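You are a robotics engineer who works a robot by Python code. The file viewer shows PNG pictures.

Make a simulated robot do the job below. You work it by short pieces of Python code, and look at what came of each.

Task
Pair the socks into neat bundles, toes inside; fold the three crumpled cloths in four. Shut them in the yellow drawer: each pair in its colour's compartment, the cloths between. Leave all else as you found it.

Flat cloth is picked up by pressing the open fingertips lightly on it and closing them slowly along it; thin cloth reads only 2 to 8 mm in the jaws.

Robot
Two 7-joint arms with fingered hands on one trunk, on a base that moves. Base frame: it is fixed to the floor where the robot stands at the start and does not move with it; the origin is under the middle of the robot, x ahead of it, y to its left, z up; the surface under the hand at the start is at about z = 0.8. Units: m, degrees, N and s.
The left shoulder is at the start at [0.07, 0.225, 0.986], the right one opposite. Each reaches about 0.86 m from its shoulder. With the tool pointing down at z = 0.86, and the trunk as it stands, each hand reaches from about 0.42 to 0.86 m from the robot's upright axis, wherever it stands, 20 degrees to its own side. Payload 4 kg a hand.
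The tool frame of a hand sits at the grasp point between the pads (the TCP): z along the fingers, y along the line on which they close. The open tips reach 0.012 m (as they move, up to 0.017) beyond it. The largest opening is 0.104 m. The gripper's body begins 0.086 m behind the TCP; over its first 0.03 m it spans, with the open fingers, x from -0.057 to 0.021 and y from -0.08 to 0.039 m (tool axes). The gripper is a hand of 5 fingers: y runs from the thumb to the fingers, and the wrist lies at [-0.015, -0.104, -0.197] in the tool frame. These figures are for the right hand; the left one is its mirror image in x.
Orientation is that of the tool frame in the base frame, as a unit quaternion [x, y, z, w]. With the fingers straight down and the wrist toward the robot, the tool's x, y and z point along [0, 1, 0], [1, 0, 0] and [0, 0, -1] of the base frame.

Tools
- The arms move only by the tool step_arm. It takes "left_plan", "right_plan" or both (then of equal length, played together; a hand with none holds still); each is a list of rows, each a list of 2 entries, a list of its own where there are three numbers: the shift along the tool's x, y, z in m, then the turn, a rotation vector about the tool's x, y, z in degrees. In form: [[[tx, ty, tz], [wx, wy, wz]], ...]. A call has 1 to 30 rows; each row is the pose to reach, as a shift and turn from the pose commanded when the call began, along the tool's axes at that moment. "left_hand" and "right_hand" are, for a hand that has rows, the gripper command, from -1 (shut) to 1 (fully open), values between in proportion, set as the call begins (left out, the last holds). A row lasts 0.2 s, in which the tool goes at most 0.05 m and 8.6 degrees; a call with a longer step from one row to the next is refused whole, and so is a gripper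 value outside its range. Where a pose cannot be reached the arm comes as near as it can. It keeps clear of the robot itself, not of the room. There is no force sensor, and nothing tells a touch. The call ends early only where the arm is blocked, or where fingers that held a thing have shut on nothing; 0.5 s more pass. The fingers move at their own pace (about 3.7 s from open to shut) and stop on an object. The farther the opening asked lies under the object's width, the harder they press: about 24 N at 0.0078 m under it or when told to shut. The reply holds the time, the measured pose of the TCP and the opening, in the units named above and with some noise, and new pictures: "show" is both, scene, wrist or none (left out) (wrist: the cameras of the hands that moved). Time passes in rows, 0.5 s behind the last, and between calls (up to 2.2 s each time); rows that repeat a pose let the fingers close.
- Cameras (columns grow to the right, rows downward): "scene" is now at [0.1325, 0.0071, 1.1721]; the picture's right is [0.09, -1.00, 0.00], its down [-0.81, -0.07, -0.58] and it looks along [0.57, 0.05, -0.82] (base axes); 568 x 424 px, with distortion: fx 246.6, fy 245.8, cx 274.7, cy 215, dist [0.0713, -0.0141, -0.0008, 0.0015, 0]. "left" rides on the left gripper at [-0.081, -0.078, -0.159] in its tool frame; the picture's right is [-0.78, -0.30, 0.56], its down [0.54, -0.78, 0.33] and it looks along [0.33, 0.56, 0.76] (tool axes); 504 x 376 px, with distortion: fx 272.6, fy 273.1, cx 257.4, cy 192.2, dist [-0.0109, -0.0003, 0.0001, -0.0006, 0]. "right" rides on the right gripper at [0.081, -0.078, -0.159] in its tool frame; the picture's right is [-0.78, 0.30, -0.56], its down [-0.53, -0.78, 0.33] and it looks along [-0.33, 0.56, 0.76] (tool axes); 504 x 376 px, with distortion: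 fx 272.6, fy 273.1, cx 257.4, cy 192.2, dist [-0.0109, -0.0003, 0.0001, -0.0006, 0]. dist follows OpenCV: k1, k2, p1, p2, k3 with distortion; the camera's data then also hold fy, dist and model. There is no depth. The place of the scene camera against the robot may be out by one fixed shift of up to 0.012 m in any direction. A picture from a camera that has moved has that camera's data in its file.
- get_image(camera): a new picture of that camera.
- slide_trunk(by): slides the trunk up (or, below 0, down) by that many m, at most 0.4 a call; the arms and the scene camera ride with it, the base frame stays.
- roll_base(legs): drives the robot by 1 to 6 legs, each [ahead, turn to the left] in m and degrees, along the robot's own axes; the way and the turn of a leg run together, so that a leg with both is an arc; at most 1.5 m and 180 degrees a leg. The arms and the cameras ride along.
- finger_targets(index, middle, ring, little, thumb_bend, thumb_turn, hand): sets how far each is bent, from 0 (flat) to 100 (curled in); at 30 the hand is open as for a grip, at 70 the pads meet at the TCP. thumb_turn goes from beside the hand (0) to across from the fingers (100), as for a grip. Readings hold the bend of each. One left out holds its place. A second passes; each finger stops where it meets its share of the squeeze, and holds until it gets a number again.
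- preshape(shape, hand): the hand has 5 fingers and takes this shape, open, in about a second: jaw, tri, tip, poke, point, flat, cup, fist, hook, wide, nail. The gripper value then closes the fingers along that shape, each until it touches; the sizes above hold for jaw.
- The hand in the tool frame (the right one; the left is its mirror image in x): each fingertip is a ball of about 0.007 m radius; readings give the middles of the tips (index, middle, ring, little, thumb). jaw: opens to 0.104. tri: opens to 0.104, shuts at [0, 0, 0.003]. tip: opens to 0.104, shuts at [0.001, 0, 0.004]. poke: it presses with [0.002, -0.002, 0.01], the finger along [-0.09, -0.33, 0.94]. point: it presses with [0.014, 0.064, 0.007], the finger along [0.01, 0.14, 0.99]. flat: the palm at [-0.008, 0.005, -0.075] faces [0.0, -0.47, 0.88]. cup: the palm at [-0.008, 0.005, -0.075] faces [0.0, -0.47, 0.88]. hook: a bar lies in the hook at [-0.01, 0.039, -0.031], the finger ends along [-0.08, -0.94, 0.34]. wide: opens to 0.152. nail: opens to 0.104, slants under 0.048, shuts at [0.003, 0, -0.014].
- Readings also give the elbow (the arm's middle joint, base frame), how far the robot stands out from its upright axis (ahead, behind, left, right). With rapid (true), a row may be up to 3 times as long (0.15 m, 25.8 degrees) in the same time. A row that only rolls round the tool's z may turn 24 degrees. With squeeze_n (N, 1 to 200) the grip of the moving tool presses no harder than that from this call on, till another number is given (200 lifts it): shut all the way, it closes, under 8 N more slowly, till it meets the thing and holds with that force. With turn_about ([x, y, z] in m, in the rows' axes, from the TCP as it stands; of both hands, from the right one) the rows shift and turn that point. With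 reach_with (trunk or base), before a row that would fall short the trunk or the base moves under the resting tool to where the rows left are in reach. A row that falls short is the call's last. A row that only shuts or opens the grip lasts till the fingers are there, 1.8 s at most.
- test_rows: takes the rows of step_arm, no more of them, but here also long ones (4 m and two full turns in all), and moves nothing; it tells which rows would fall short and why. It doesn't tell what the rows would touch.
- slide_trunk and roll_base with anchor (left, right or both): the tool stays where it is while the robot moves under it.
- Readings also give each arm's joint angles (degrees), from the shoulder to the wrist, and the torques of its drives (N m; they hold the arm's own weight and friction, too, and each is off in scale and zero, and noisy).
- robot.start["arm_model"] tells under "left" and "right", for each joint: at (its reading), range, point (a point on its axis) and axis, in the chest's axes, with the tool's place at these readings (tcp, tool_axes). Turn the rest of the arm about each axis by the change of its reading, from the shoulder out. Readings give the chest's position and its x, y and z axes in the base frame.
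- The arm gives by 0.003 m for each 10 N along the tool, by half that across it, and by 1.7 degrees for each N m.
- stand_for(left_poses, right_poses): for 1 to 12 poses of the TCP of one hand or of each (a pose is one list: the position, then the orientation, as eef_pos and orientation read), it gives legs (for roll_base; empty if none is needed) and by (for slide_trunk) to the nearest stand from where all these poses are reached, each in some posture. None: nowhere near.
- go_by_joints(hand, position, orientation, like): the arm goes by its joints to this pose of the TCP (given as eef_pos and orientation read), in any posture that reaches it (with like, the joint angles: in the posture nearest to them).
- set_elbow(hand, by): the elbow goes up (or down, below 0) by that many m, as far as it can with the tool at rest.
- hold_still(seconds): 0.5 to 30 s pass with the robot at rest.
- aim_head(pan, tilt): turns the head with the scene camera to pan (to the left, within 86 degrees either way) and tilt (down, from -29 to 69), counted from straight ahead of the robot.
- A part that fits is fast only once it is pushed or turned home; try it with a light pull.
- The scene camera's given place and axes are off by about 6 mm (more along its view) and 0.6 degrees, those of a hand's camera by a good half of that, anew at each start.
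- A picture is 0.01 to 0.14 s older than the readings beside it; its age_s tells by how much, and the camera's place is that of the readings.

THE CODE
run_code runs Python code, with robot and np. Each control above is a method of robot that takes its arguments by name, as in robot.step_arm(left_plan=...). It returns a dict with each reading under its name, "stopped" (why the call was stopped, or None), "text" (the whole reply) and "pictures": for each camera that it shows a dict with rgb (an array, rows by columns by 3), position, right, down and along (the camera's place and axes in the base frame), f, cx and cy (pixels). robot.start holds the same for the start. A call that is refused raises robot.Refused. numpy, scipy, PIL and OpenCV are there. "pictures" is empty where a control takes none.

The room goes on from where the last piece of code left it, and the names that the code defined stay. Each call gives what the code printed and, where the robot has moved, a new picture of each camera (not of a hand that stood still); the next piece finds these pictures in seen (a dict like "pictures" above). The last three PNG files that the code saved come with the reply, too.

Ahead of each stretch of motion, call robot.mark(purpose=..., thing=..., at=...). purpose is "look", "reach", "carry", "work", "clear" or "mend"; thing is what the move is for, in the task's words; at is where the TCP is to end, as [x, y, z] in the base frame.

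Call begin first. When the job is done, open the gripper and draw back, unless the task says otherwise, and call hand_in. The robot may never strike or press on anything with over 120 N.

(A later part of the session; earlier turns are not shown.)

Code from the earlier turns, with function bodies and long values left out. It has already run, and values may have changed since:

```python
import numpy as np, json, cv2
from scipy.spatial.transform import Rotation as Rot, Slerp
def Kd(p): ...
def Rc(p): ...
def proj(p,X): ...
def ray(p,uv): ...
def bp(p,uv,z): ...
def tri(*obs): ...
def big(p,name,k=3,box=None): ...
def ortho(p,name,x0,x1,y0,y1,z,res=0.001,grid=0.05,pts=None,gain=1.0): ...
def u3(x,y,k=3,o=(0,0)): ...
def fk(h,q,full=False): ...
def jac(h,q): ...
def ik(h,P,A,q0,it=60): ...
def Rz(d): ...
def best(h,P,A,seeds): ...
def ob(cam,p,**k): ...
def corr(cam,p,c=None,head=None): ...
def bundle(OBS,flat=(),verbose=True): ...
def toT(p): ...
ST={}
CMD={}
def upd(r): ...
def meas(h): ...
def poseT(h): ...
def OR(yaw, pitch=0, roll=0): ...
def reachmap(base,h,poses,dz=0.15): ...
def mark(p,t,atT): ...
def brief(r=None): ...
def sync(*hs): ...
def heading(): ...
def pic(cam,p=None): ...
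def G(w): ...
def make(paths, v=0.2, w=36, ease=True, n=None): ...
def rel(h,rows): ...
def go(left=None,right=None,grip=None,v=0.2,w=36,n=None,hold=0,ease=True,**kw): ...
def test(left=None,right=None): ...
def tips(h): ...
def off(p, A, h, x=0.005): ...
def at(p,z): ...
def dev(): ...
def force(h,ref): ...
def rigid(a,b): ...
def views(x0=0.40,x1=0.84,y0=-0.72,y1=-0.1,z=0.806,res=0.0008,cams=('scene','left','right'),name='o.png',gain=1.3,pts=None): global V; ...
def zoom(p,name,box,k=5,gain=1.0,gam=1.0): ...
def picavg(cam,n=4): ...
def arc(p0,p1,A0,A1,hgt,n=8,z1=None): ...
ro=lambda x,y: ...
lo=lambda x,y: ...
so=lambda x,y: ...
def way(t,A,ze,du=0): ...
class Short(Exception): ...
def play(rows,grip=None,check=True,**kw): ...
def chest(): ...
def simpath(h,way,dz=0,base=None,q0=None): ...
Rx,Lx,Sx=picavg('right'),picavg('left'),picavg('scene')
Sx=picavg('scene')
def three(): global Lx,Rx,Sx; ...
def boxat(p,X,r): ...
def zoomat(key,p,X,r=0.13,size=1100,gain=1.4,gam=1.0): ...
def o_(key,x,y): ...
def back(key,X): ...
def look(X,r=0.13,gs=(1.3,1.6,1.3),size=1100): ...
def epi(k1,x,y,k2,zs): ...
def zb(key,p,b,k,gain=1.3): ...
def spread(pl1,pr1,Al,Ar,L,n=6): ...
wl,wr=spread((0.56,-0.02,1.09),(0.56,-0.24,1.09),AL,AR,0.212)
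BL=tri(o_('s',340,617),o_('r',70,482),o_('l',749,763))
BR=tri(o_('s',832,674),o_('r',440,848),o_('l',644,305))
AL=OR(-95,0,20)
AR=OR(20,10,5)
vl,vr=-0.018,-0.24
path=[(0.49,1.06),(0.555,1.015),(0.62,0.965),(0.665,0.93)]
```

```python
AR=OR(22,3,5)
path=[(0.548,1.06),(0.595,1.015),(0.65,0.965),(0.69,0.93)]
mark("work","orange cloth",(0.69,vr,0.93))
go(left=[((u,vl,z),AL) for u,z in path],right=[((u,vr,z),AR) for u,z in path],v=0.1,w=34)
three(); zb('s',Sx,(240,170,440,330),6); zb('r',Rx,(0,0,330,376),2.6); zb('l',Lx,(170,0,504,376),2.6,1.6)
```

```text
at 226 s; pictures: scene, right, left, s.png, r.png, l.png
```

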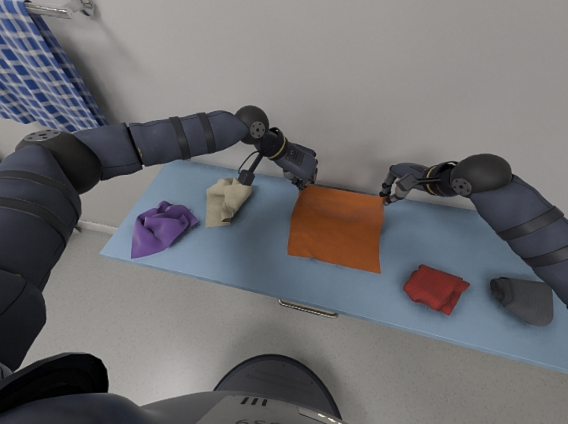

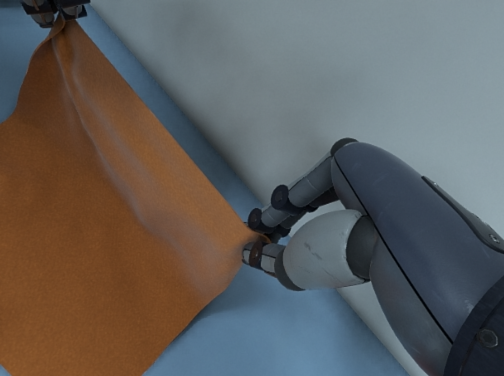

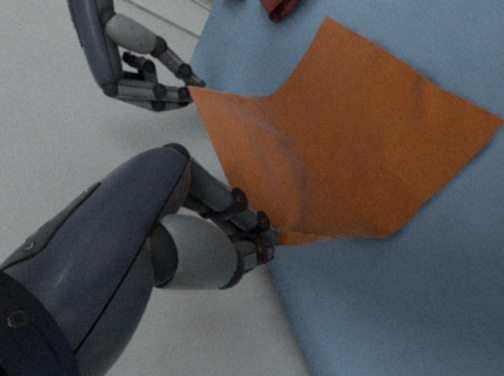

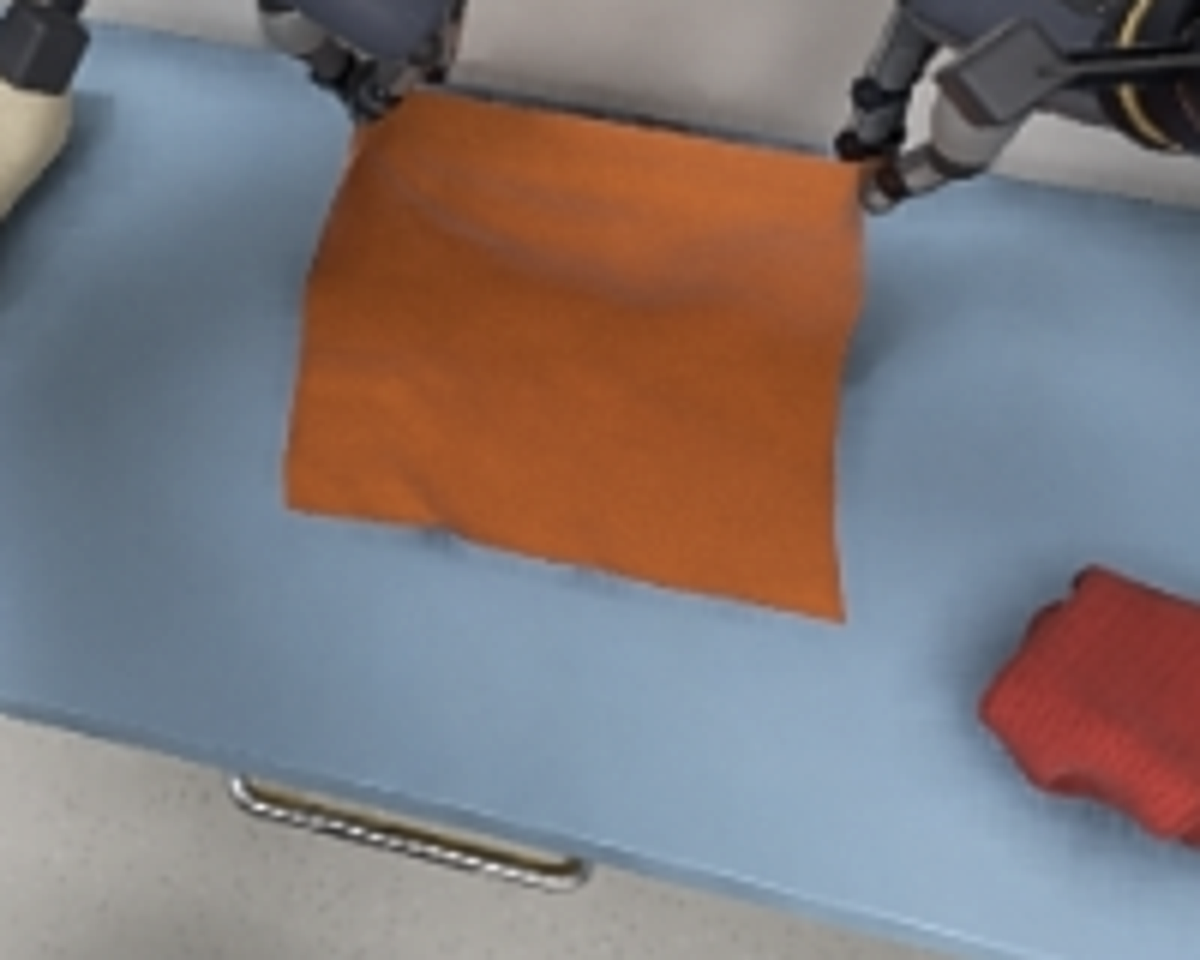

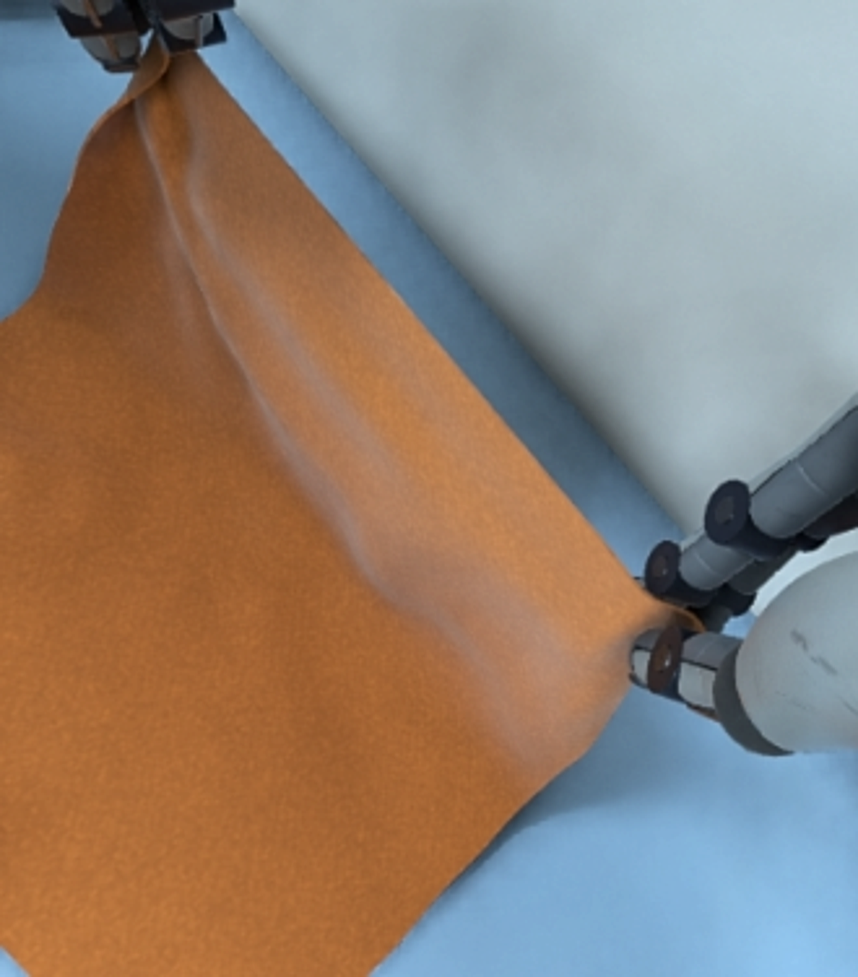

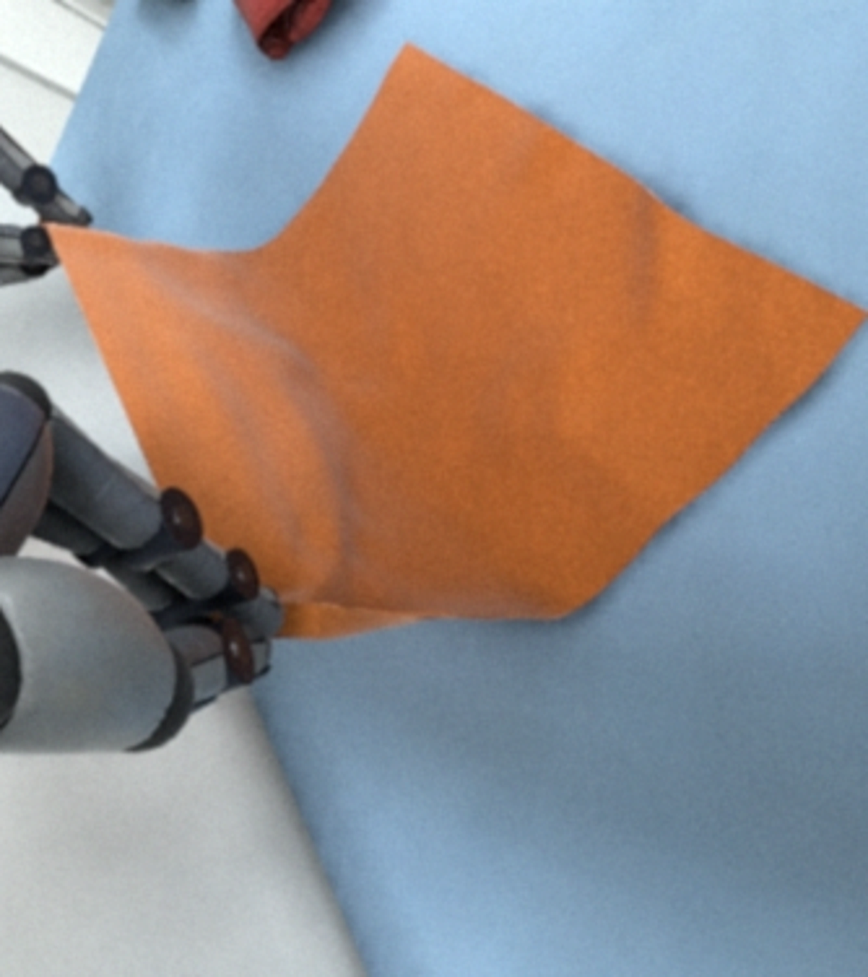

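```python
def on(key,x,y,z=0.803):
    p,uv=o_(key,x,y); return bp(p,uv,z)[0]
BL=on('s',287,508); BR=on('s',846,623); print(BL,BR,on('l',868,314),on('l',408,42),np.linalg.norm(BL-BR))
BL=(BL+on('l',868,314))/2; BR=(BR+on('l',408,42))/2
e=(BL-BR)/np.linalg.norm(BL-BR); f=np.array([e[1],-e[0],0]); m=(BL+BR)/2
tl=at(m+0.110*e+0.010*f,0.822); tr=at(m-0.113*e+0.008*f,0.822); print(tl,tr)
AL2=OR(-95,-12,25); AR2=OR(18,35,0)
def foldpath(h,t,A2,prof=((0.25,0.932),(0.55,0.912),(0.82,0.868),(0.96,0.837),(1,None))):
    p0,A0=CMD[h]; sl=Slerp([0,1],Rot.from_matrix([A0,A2]))
    return [(at(p0+(t-p0)*k,t[2] if z is None else z),sl(min(1,k*1.05)).as_matrix()) for k,z in prof]
mark("work","orange cloth",tr)
go(left=foldpath('left',tl,AL2),right=foldpath('right',tr,AR2),v=0.08,w=25)
three(); zb('s',Sx,(240,170,440,330),6); zb('r',Rx,(0,0,330,376),2.6); zb('l',Lx,(170,0,504,376),2.6,1.6)
```

```text
[ 0.54044126 -0.02170663  0.803     ] [ 0.54533387 -0.26897044  0.803     ] [ 0.54030041 -0.02141033  0.803     ] [ 0.54682899 -0.26907767  0.803     ] 0.24731221535204187
[ 0.55068575 -0.03508984  0.822     ] [ 0.55383093 -0.25807663  0.822     ]
at 229 s; pictures: scene, right, left, s.png, r.png, l.png
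```

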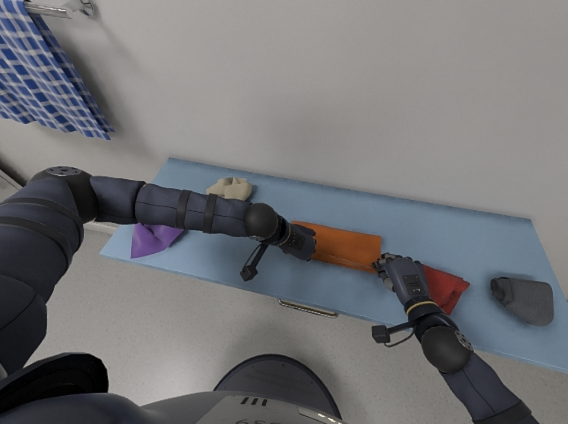

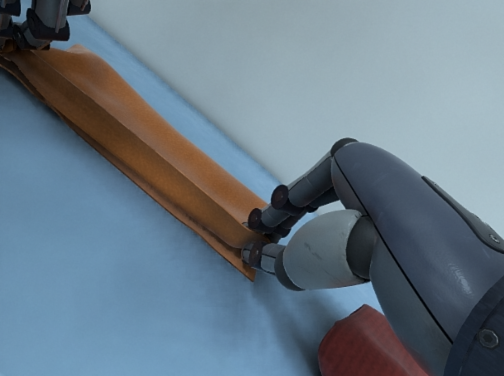

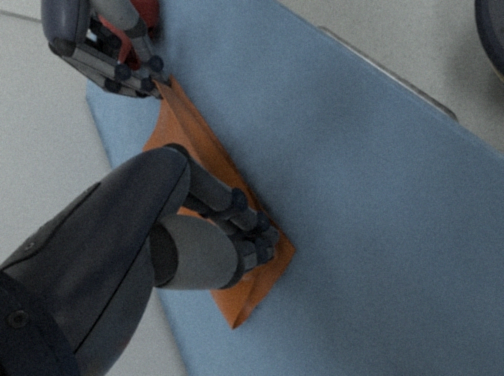

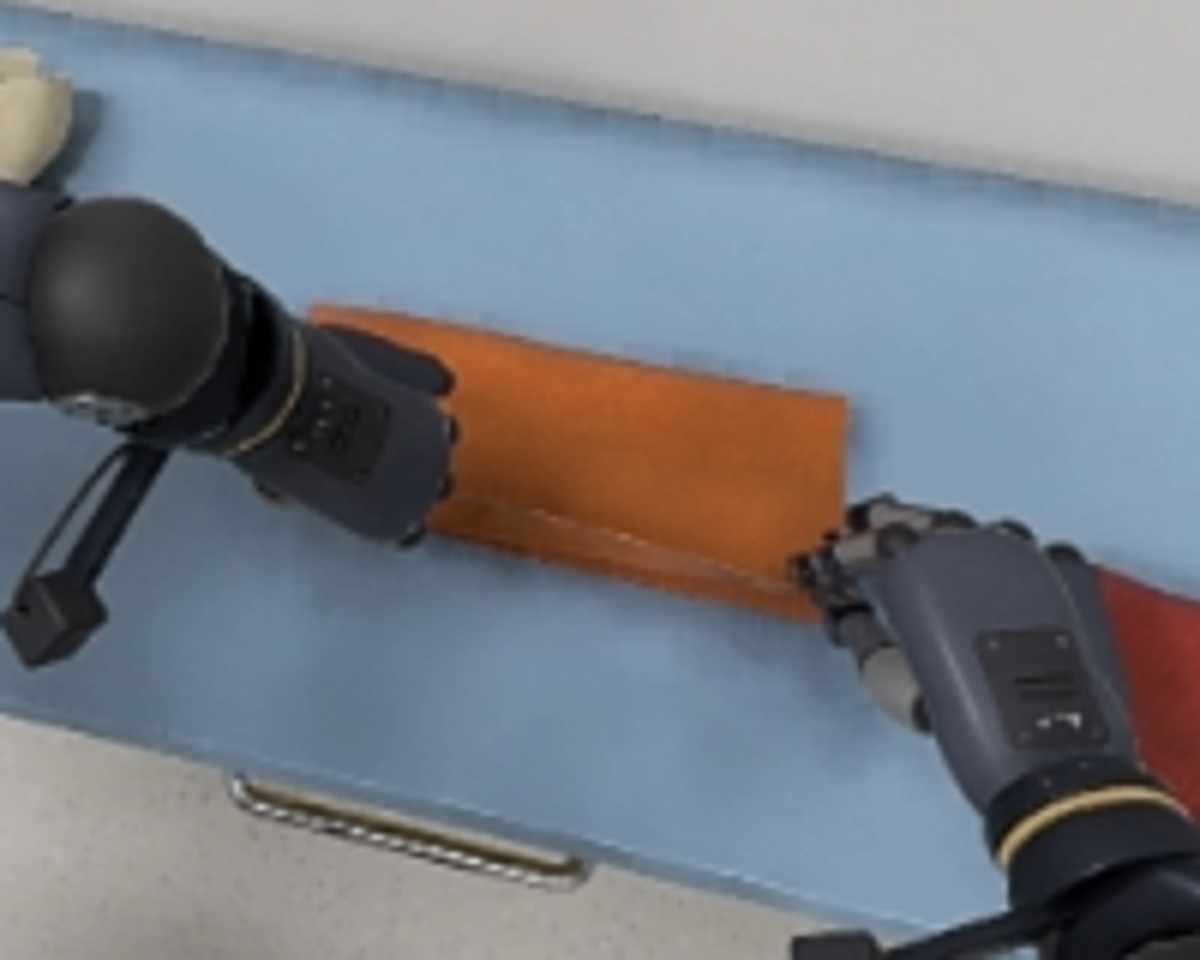

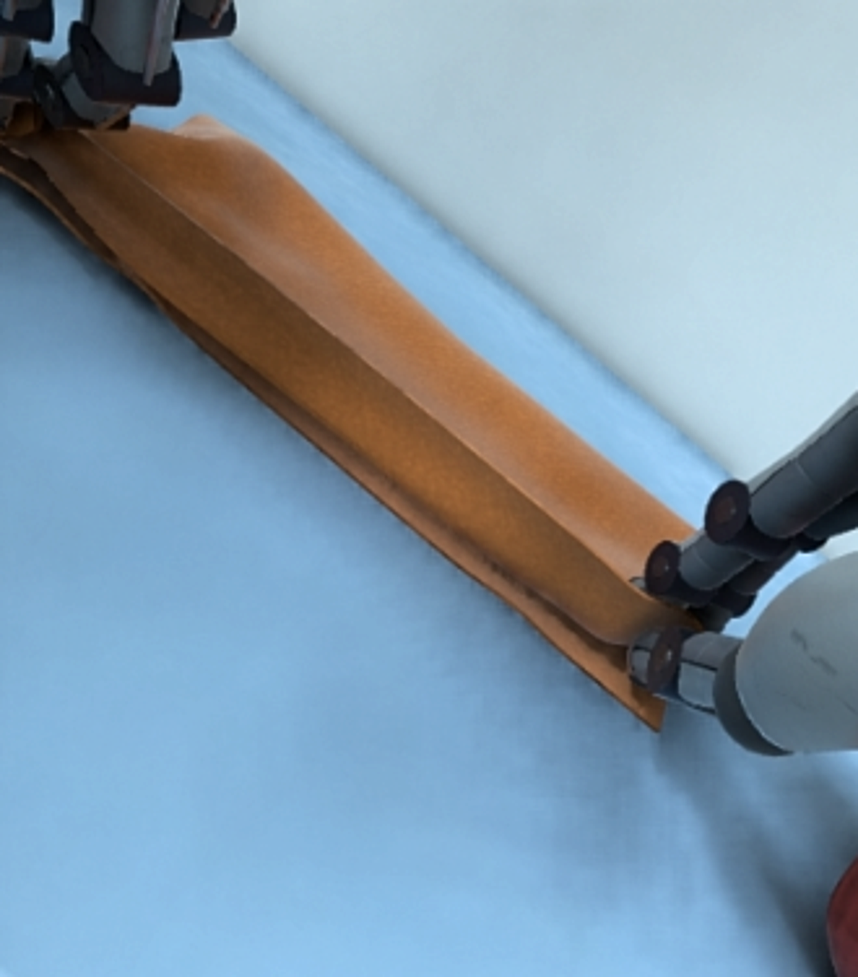

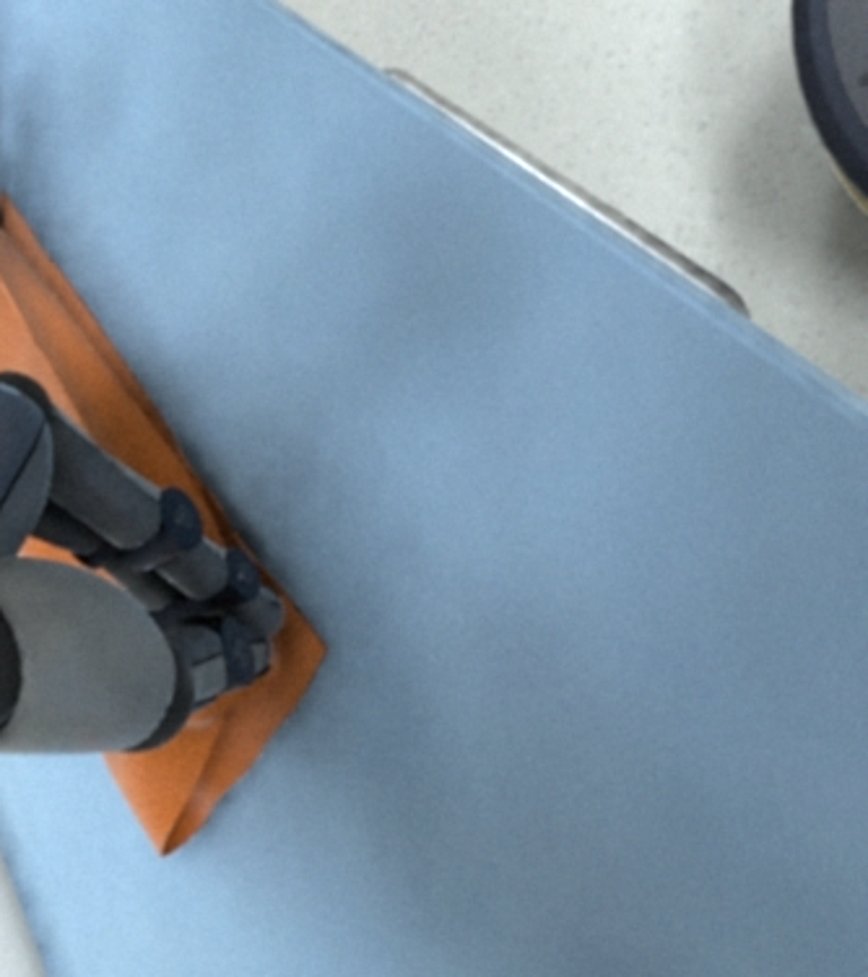

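```python
import inspect
print(brief())
three()
```

```text
left [ 0.5498 -0.0362  0.8222] ypr [-95.1 -12.   24.9] w 0.0 q [63, 35, -98, 110, 45, -46, -20]
right [ 0.5536 -0.2578  0.8214] ypr [17.9 34.8 -0. ] w 0.0 q [-18, 39, -23, 117, -30, -20, 59]
t 228.8 stopped None
None
at 229 s; pictures: none, as the robot has not moved
```

```python
look(np.array([0.6,-0.145,0.81]),0.17)
```

```text
at 229 s; pictures: r.png, l.png, s.png
```

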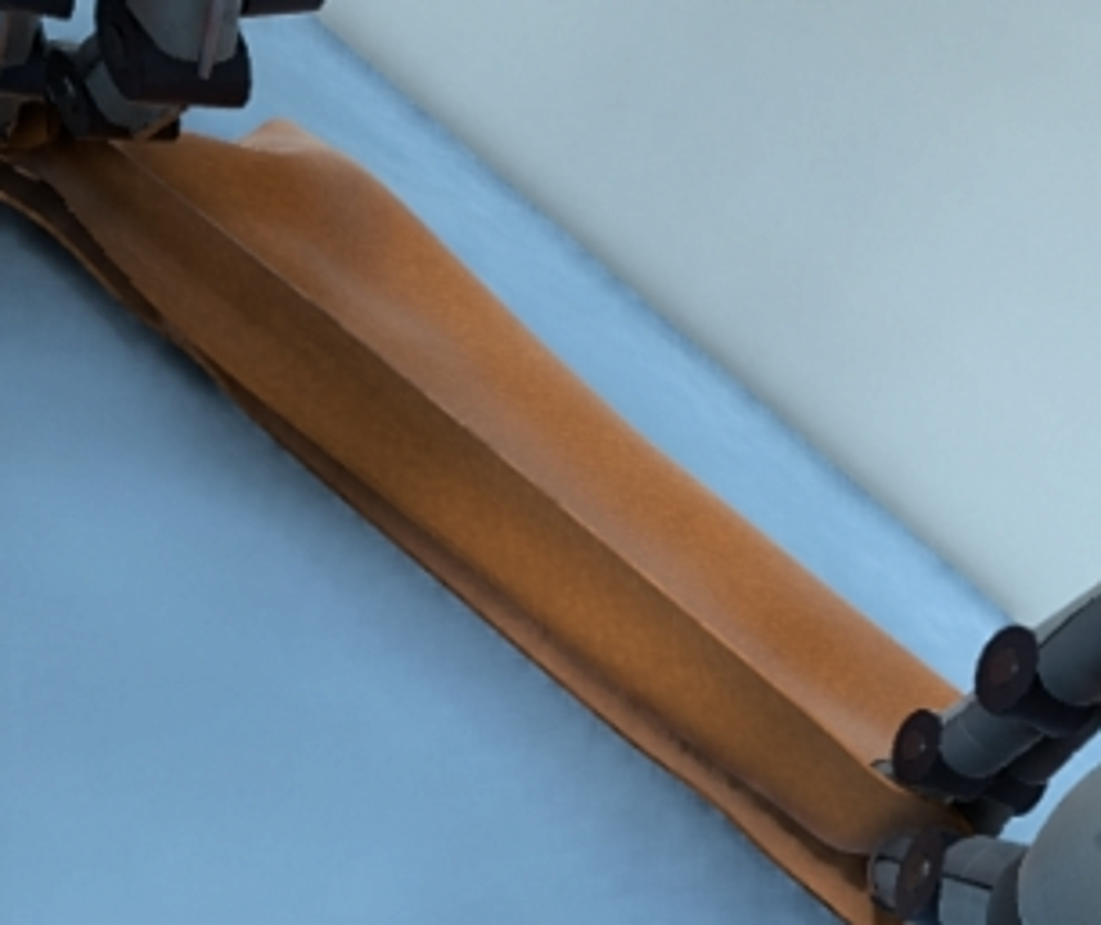

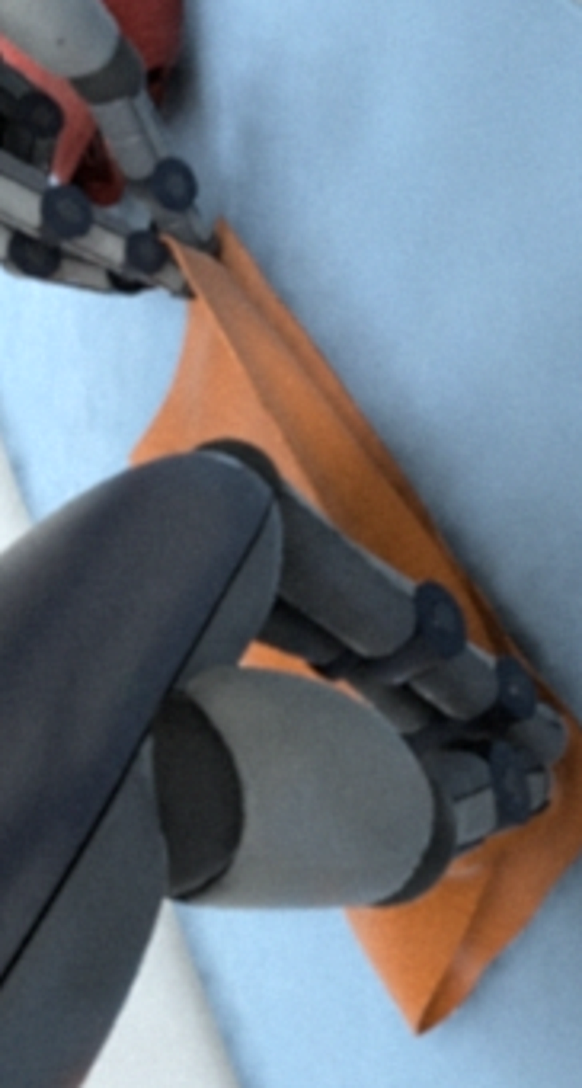

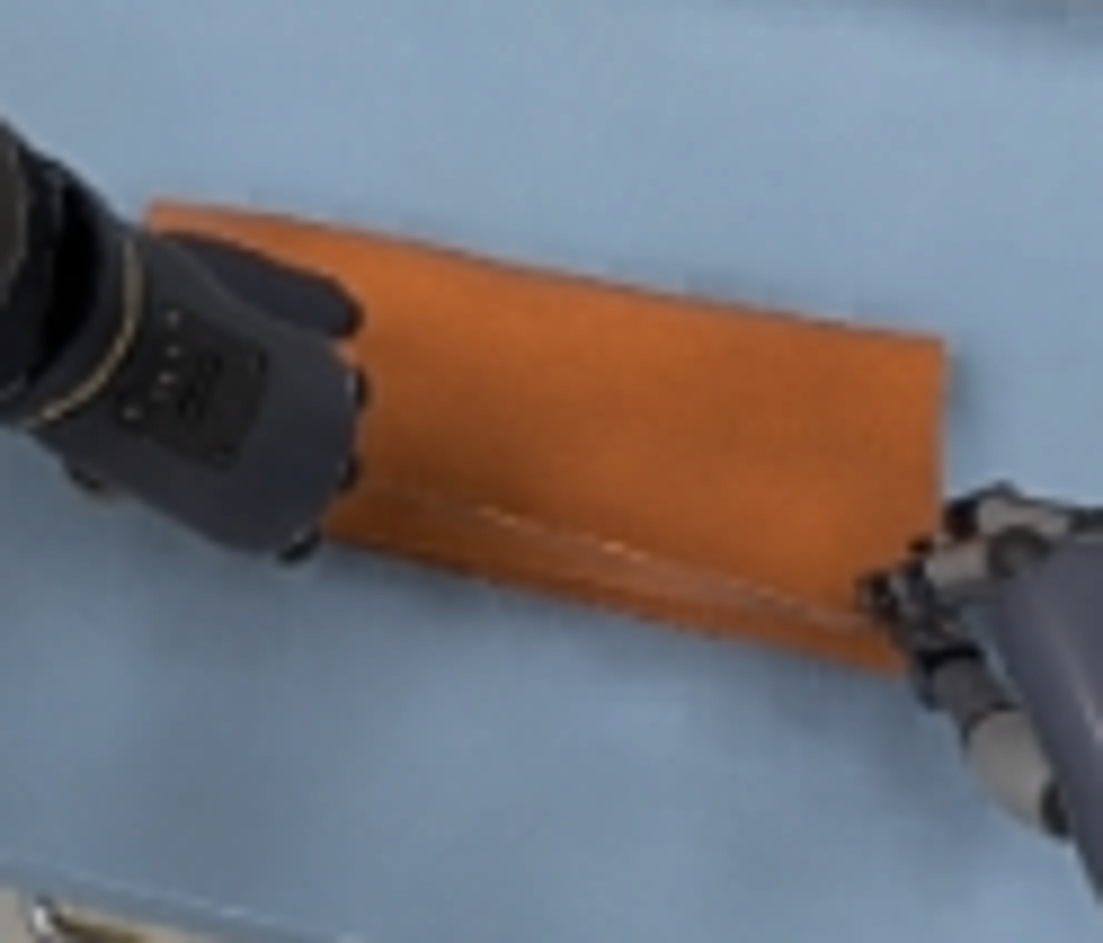

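```python
epi('s',610,548,'rl',[0.81,0.82,0.83,0.84,0.85])
epi('s',490,514,'rl',[0.81,0.82,0.83,0.84,0.85])
epi('s',780,603,'rl',[0.81,0.82,0.83,0.84,0.85])
print(on('r',600,712),on('r',240,405),on('s',940,340,0.808),on('s',150,205,0.808),on('l',420,1032,0.805))
print(on('r',640,690,0.806),on('r',400,510,0.806))
print(tips('left').round(3),tips('right').round(3))
```

```text
[ 0.559 -0.171  0.81 ] [('r', [561.0, 580.0]), ('l', [302.0, 419.0])]
[ 0.553 -0.169  0.82 ] [('r', [565.0, 540.0]), ('l', [280.0, 407.0])]
[ 0.548 -0.167  0.83 ] [('r', [570.0, 497.0]), ('l', [256.0, 394.0])]
[ 0.543 -0.165  0.84 ] [('r', [576.0, 450.0]), ('l', [229.0, 380.0])]
[ 0.537 -0.163  0.85 ] [('r', [582.0, 398.0]), ('l', [201.0, 364.0])]
[ 0.561 -0.134  0.81 ] [('r', [429.0, 460.0]), ('l', [348.0, 503.0])]
[ 0.556 -0.133  0.82 ] [('r', [430.0, 418.0]), ('l', [326.0, 492.0])]
[ 0.551 -0.132  0.83 ] [('r', [431.0, 372.0]), ('l', [301.0, 480.0])]
[ 0.545 -0.131  0.84 ] [('r', [432.0, 321.0]), ('l', [274.0, 468.0])]
[ 0.54  -0.129  0.85 ] [('r', [433.0, 266.0]), ('l', [245.0, 454.0])]
[ 0.553 -0.22   0.81 ] [('r', [742.0, 750.0]), ('l', [248.0, 313.0])]
[ 0.548 -0.218  0.82 ] [('r', [751.0, 714.0]), ('l', [227.0, 300.0])]
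[ 0.542 -0.215  0.83 ] [('r', [761.0, 676.0]), ('l', [203.0, 285.0])]
[ 0.537 -0.212  0.84 ] [('r', [773.0, 633.0]), ('l', [178.0, 270.0])]
[ 0.532 -0.21   0.85 ] [('r', [785.0, 586.0]), ('l', [150.0, 253.0])]
[ 0.54205936 -0.19592699  0.803     ] [ 0.54354655 -0.1082351   0.803     ] [ 0.65880719 -0.26715516  0.808     ] [ 0.65000161 -0.01097466  0.808     ] [ 0.66385837 -0.01409643  0.805     ]
[ 0.55235262 -0.19758398  0.806     ] [ 0.54643636 -0.14225656  0.806     ]
[[ 0.544 -0.037  0.813]
 [ 0.56  -0.038  0.821]
 [ 0.544 -0.045  0.892]
 [ 0.552 -0.049  0.902]
 [ 0.551 -0.032  0.82 ]] [[ 0.554 -0.248  0.819]
 [ 0.559 -0.264  0.818]
 [ 0.523 -0.294  0.874]
 [ 0.523 -0.307  0.877]
 [ 0.548 -0.258  0.813]]
at 229 s; pictures: none, as the robot has not moved
```

```python
pl,Al=CMD['left']; pr,Ar=CMD['right']
mark('work','orange cloth',pr+[-0.012,0,0])
go(left=[(pl+[-0.011,0.002,-0.001],Al)],right=[(pr+[-0.013,-0.001,0.0],Ar)],n=2)
pl,Al=CMD['left']; pr,Ar=CMD['right']
mark('clear','orange cloth',pr+[-0.02,0,0.07])
rows={'left':[],'right':[]}
for k in range(1,5):
    rows['left'].append((pl+np.array([0,0,0.001])*k,Al))
    rows['right'].append((pr+np.array([-0.001,0,0.0018])*k,Ar))
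save=dict(CMD)
for h in rows: CMD[h]=rows[h][-1]
r2=make({'left':[(pl+[-0.004,0.004,0.03],Al),(pl+[0.0,0.06,0.09],OR(-80,0,15))],'right':[(pr+[-0.016,-0.002,0.028],Ar),(pr+[-0.005,0.0,0.085],OR(40,20,0))]})
CMD.update(save)
for h in rows: rows[h]+=r2[h]
play(rows,{'left':0.026,'right':0.026})
brief()
look(np.array([0.6,-0.145,0.81]),0.17)
```

```text
left [0.5393 0.0273 0.9114] ypr [-79.9  -0.1  14.9] w 0.0269 q [68, 53, -89, 122, 62, -44, -13]
right [ 0.5353 -0.2593  0.9069] ypr [39.9 20.  -0.1] w 0.0269 q [19, 72, -51, 129, 26, -25, 36]
t 232.2 stopped None
at 232 s; pictures: scene, right, left, r.png, l.png, s.png
```

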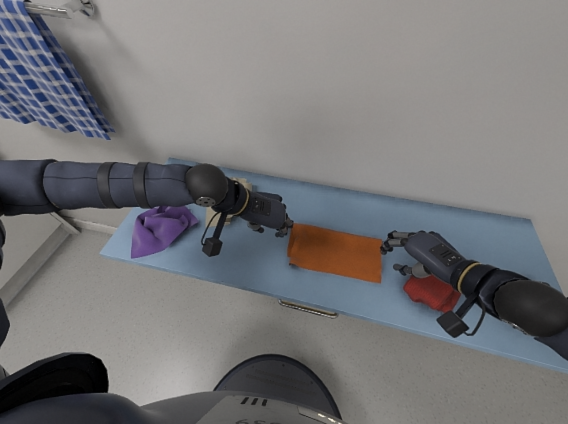

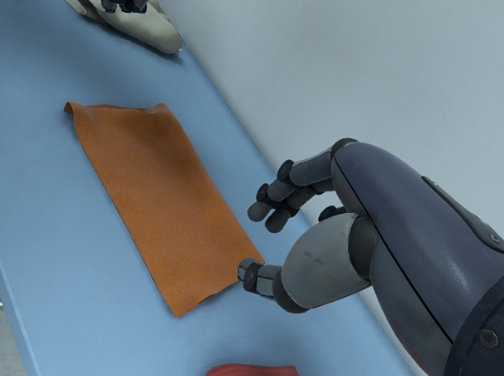

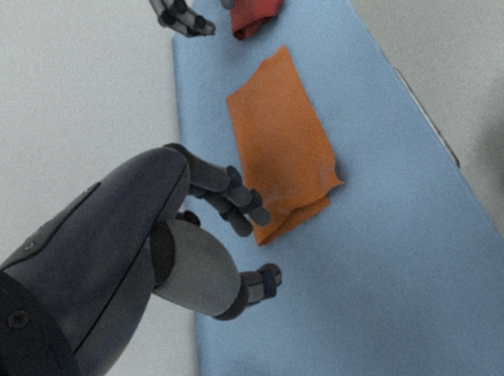

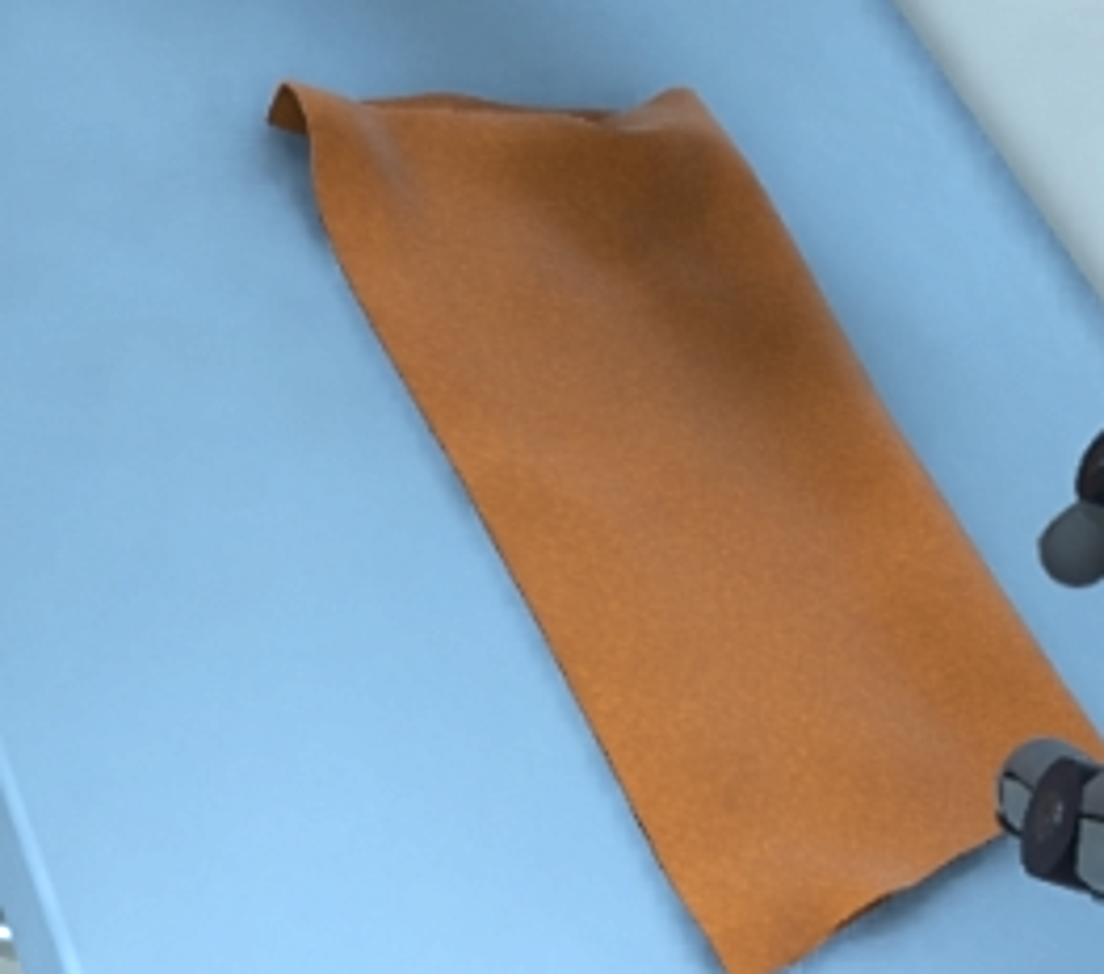

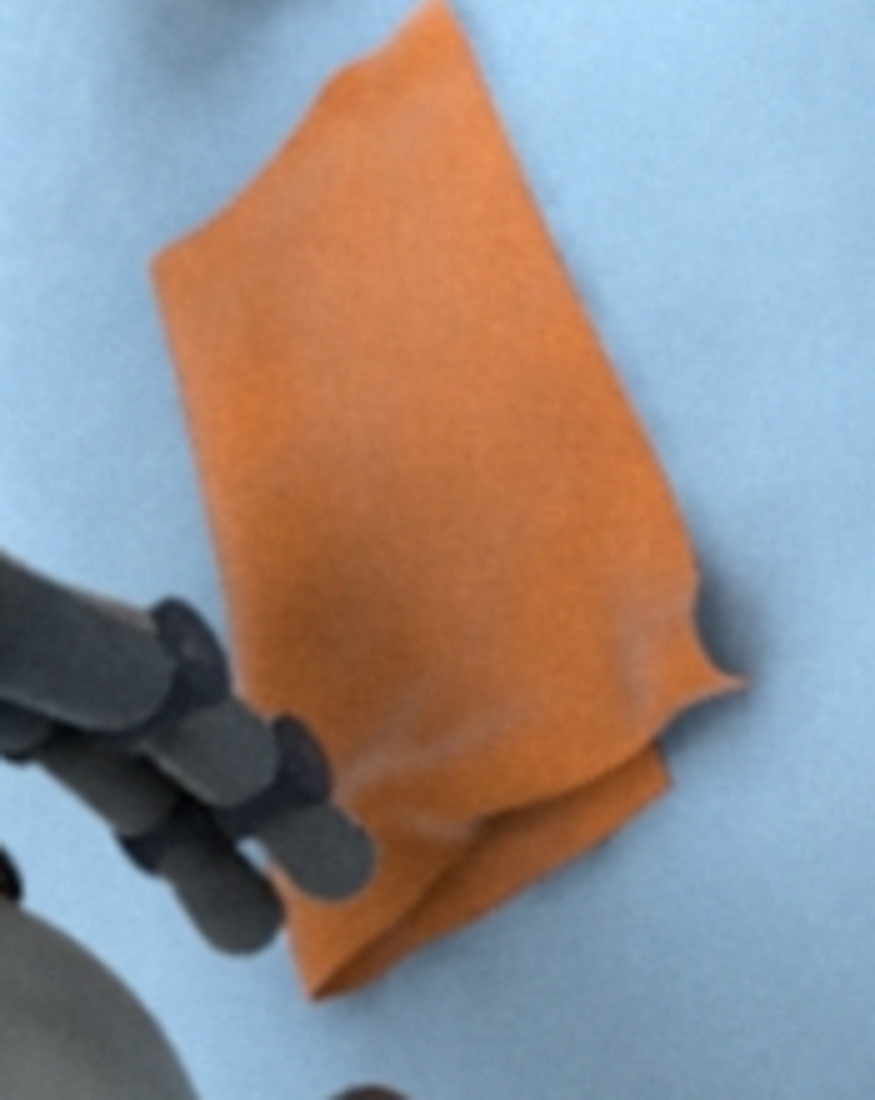

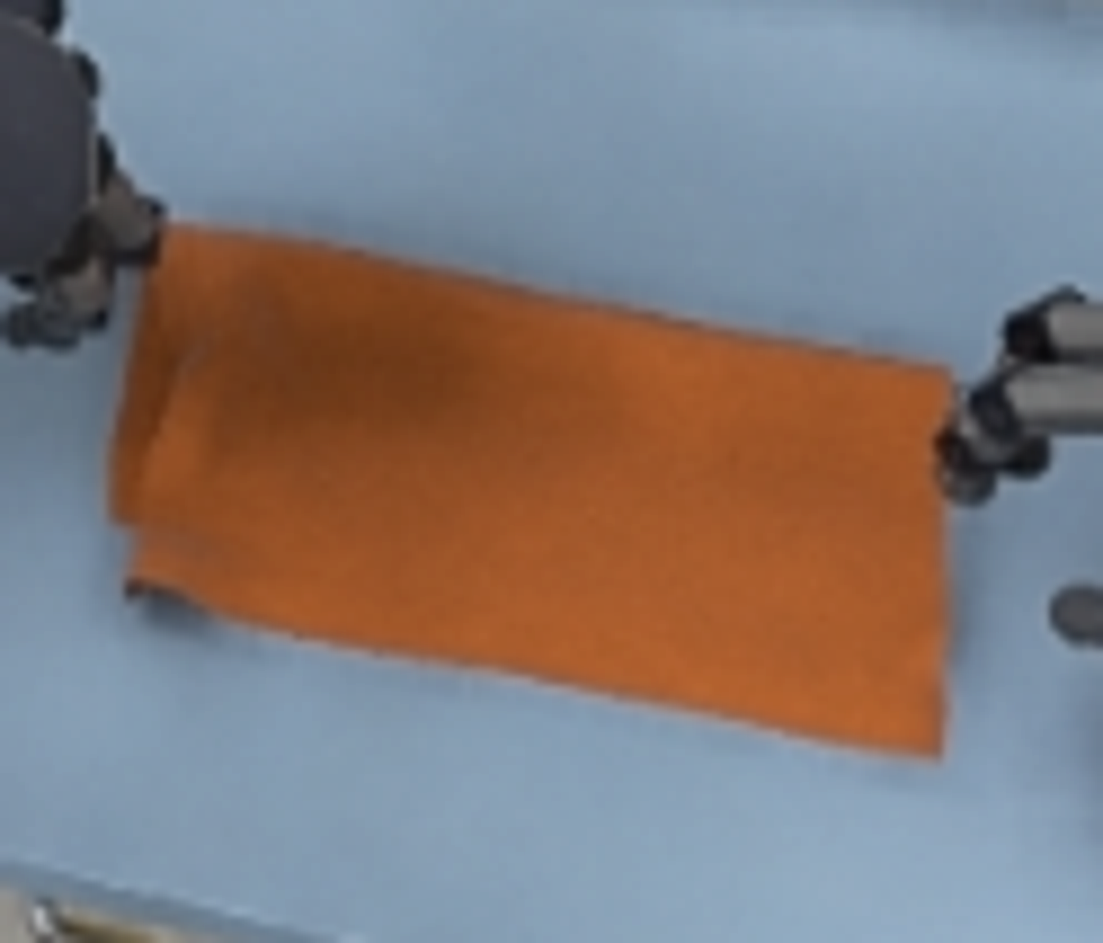

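```python
print('lower left',on('l',672,788),on('s',112,520))
print('top left',tri(o_('l',748,684),o_('r',270,122),o_('s',126,596)))
print('fold left',on('l',315,998,0.805),'fold right',on('l',152,265,0.807),on('s',950,372,0.807))
print('top right',on('s',942,760,0.804),on('l',440,-3,0.804))
views(0.45,0.75,-0.33,0.05,0.805,0.0006)
```

```text
lower left [ 0.53427557 -0.02099785  0.803     ] [ 0.53475333 -0.02226333  0.803     ]
top left (array([ 0.5109, -0.0324,  0.8026]), [0.0007, 0.0006, 0.001])
fold left [ 0.6469813  -0.01572679  0.805     ] fold right [ 0.65294881 -0.28145312  0.807     ] [ 0.64805583 -0.27059731  0.807     ]
top right [ 0.51803462 -0.26776868  0.804     ] [ 0.52033031 -0.26584396  0.804     ]
at 232 s; pictures: o.png
```

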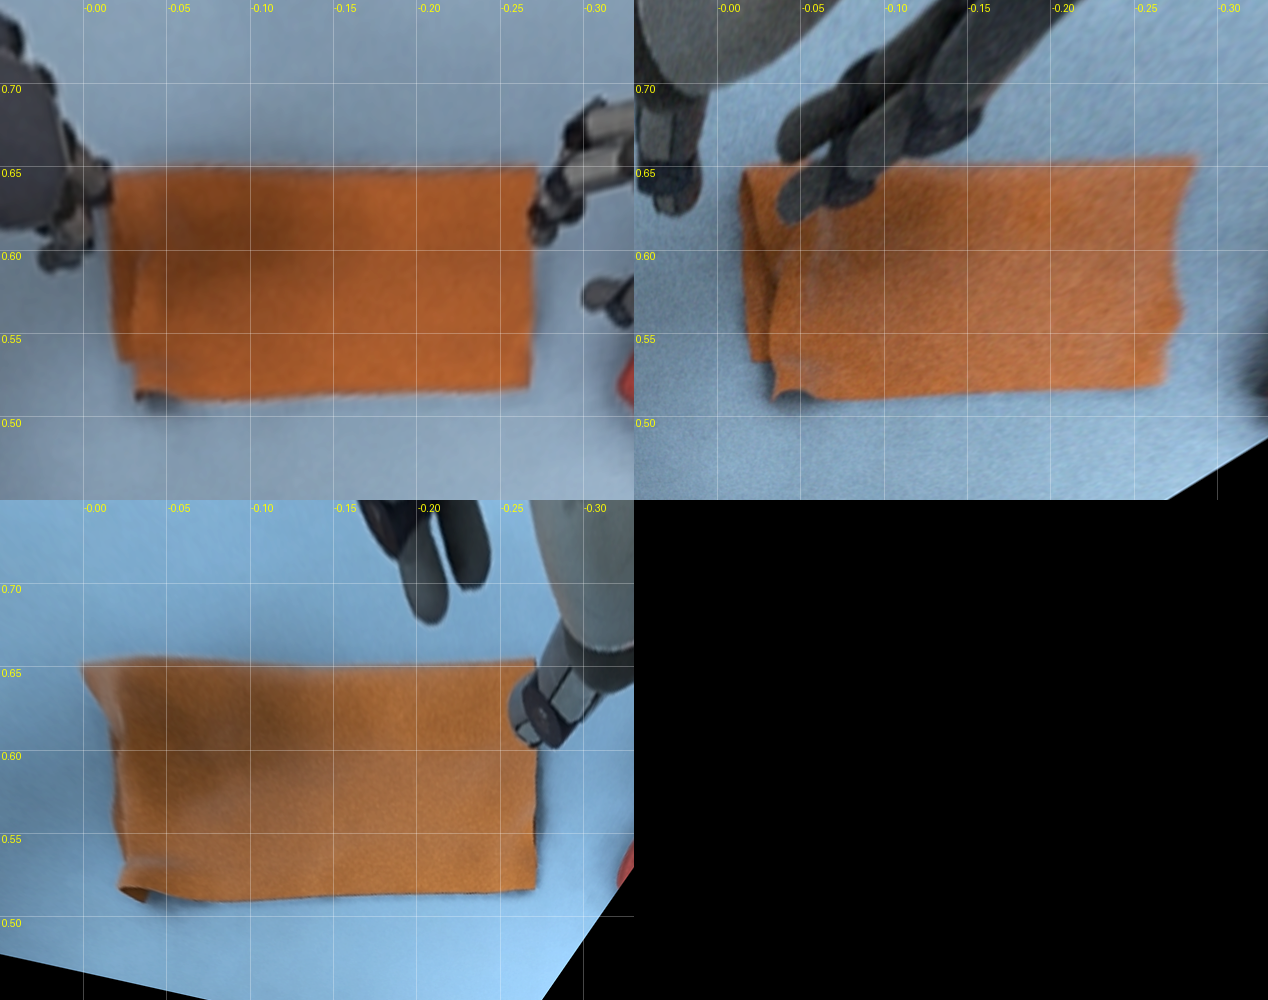

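```python
epi('r',290,84,'ls',[0.808,0.812,0.816,0.82])
for rl in (0,10):
    Al=OR(-90,0,rl); Ar=OR(90,0,-rl)
    wl=[((0.521,-0.044,0.85),Al),((0.521,-0.044,0.8145),Al),((0.635,-0.04,0.925),Al),((0.545,-0.036,0.818),Al)]
    wr=[((0.528,-0.245,0.85),Ar),((0.528,-0.245,0.8125),Ar),((0.635,-0.245,0.925),Ar),((0.55,-0.25,0.818),Ar)]
    test(left=wl,right=wr)
    print(simpath('left',wl)); print(simpath('right',wr))
print(np.array(ST['right_fingertips']).round(4),np.array(ST['left_fingertips']).round(4))
print(robot.start['arm_model']['right'].keys() if isinstance(robot.start['arm_model']['right'],dict) else robot.start['arm_model']['right'])
```

```text
[ 0.516 -0.025  0.808] [('l', [726.0, 728.0]), ('s', [108.0, 569.0])]
[ 0.514 -0.029  0.812] [('l', [717.0, 698.0]), ('s', [122.0, 574.0])]
[ 0.511 -0.034  0.816] [('l', [709.0, 668.0]), ('s', [136.0, 579.0])]
[ 0.509 -0.039  0.82 ] [('l', [700.0, 637.0]), ('s', [151.0, 584.0])]
every row is in reach
left fingertips at the last pose, as now bent (base frame): [[0.535, 0.075, 0.814], [0.551, 0.079, 0.814], [0.56, 0.11, 0.874], [0.571, 0.113, 0.88], [0.532, 0.117, 0.815]]
right fingertips at the last pose, as now bent (base frame): [[0.581, -0.092, 0.814], [0.597, -0.088, 0.814], [0.62, -0.11, 0.873], [0.631, -0.109, 0.88], [0.599, -0.13, 0.815]]
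[(0, [66, 37, -94, 104, 85, -44, -31]), (0, [63, 35, -95, 100, 84, -41, -34]), (0, [75, 29, -87, 83, 103, -56, -47]), (0, [65, 35, -95, 95, 90, -42, -40])]
[(0, [56, 58, -81, 106, 97, -50, -54]), (0, [52, 56, -82, 102, 96, -47, -57]), (0, [67, 48, -76, 87, 106, -65, -59]), (0, [53, 54, -80, 97, 99, -49, -60])]
every row is in reach
left fingertips at the last pose, as now bent (base frame): [[0.535, 0.076, 0.813], [0.552, 0.08, 0.816], [0.55, 0.107, 0.878], [0.56, 0.111, 0.886], [0.533, 0.117, 0.815]]
right fingertips at the last pose, as now bent (base frame): [[0.581, -0.092, 0.813], [0.598, -0.088, 0.816], [0.61, -0.113, 0.877], [0.62, -0.111, 0.885], [0.6, -0.13, 0.815]]
[(0, [64, 39, -94, 111, 67, -41, -21]), (0, [61, 38, -96, 107, 65, -37, -24]), (0, [76, 33, -90, 92, 93, -47, -42]), (0, [66, 37, -99, 103, 73, -34, -29])]
[(0, [55, 62, -83, 113, 86, -40, -51]), (0, [52, 59, -85, 108, 85, -37, -54]), (0, [67, 53, -78, 96, 100, -54, -59]), (0, [53, 58, -84, 105, 90, -39, -58])]
[[ 0.0088  0.02    0.004 ]
 [-0.008   0.0205  0.0041]
 [-0.0243 -0.0075 -0.0553]
 [-0.0359 -0.0075 -0.062 ]
 [-0.0001 -0.0216  0.0029]] [[-0.0081  0.0202  0.0037]
 [ 0.0092  0.0193  0.0037]
 [ 0.0248 -0.0075 -0.0564]
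 [ 0.0372 -0.008  -0.062 ]
 [-0.0004 -0.0211  0.0025]]
dict_keys(['at', 'range', 'point', 'axis', 'slides', 'tcp', 'tool_axes'])
at 232 s; pictures: scene
```

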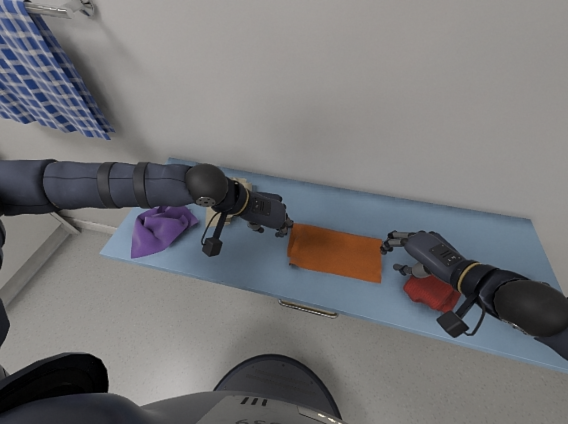

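```python
Al=OR(-90,0,4); Ar=OR(90,2,-4)
PL=np.array([0.520,-0.041,0.8145]); PR=np.array([0.528,-0.2435,0.8130])
mark('mend','orange cloth',PR)
go(left=[(at(PL,0.86)+[0,0.004,0],Al),(at(PL,0.83),Al),(PL,Al)],right=[(at(PR,0.86),OR(84,4,-4)),(at(PR,0.83),Ar),(PR,Ar)],v=0.12)
brief(); dev(); print(tips('left').round(4),tips('right').round(4))
three(); zoomat('r',Rx,PR,0.07,900,1.3); zoomat('l',Lx,PL,0.07,900,1.6); zoomat('s',Sx,(PL+PR)/2,0.17,1000,1.3)
```

```text
left [ 0.5195 -0.0414  0.8143] ypr [-89.9   0.3   3.9] w 0.0269 q [61, 37, -95, 103, 77, -39, -30]
right [ 0.5277 -0.2434  0.8133] ypr [90.   1.9 -4. ] w 0.0269 q [48, 57, -78, 104, 94, -44, -59]
t 234.6 stopped None
left dev mm [-0.5 -0.4 -0.2] deg [-0.25  0.1   0.13] w 0.0269 tau [9.34, 1.55, 6.45, 3.55, -0.02, 0.5, 0.23] bend [60.0, 60.0, 95.0, 96.0, 59.0, 100.0]
right dev mm [-0.3  0.1  0.3] deg [-0.07 -0.05 -0.02] w 0.0269 tau [10.0, 5.76, 5.24, 2.51, 0.36, 0.53, 0.08] bend [60.0, 60.0, 95.0, 96.0, 60.0, 100.0]
[[ 0.5117 -0.0616  0.8101]
 [ 0.529  -0.0607  0.8113]
 [ 0.5404 -0.0336  0.8722]
 [ 0.5524 -0.033   0.8786]
 [ 0.5192 -0.0203  0.8117]] [[ 0.5192 -0.2232  0.8094]
 [ 0.536  -0.2228  0.8105]
 [ 0.548  -0.2528  0.8699]
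 [ 0.5591 -0.253   0.8774]
 [ 0.528  -0.2649  0.8097]]
at 235 s; pictures: scene, right, left, r.png, l.png, s.png
```

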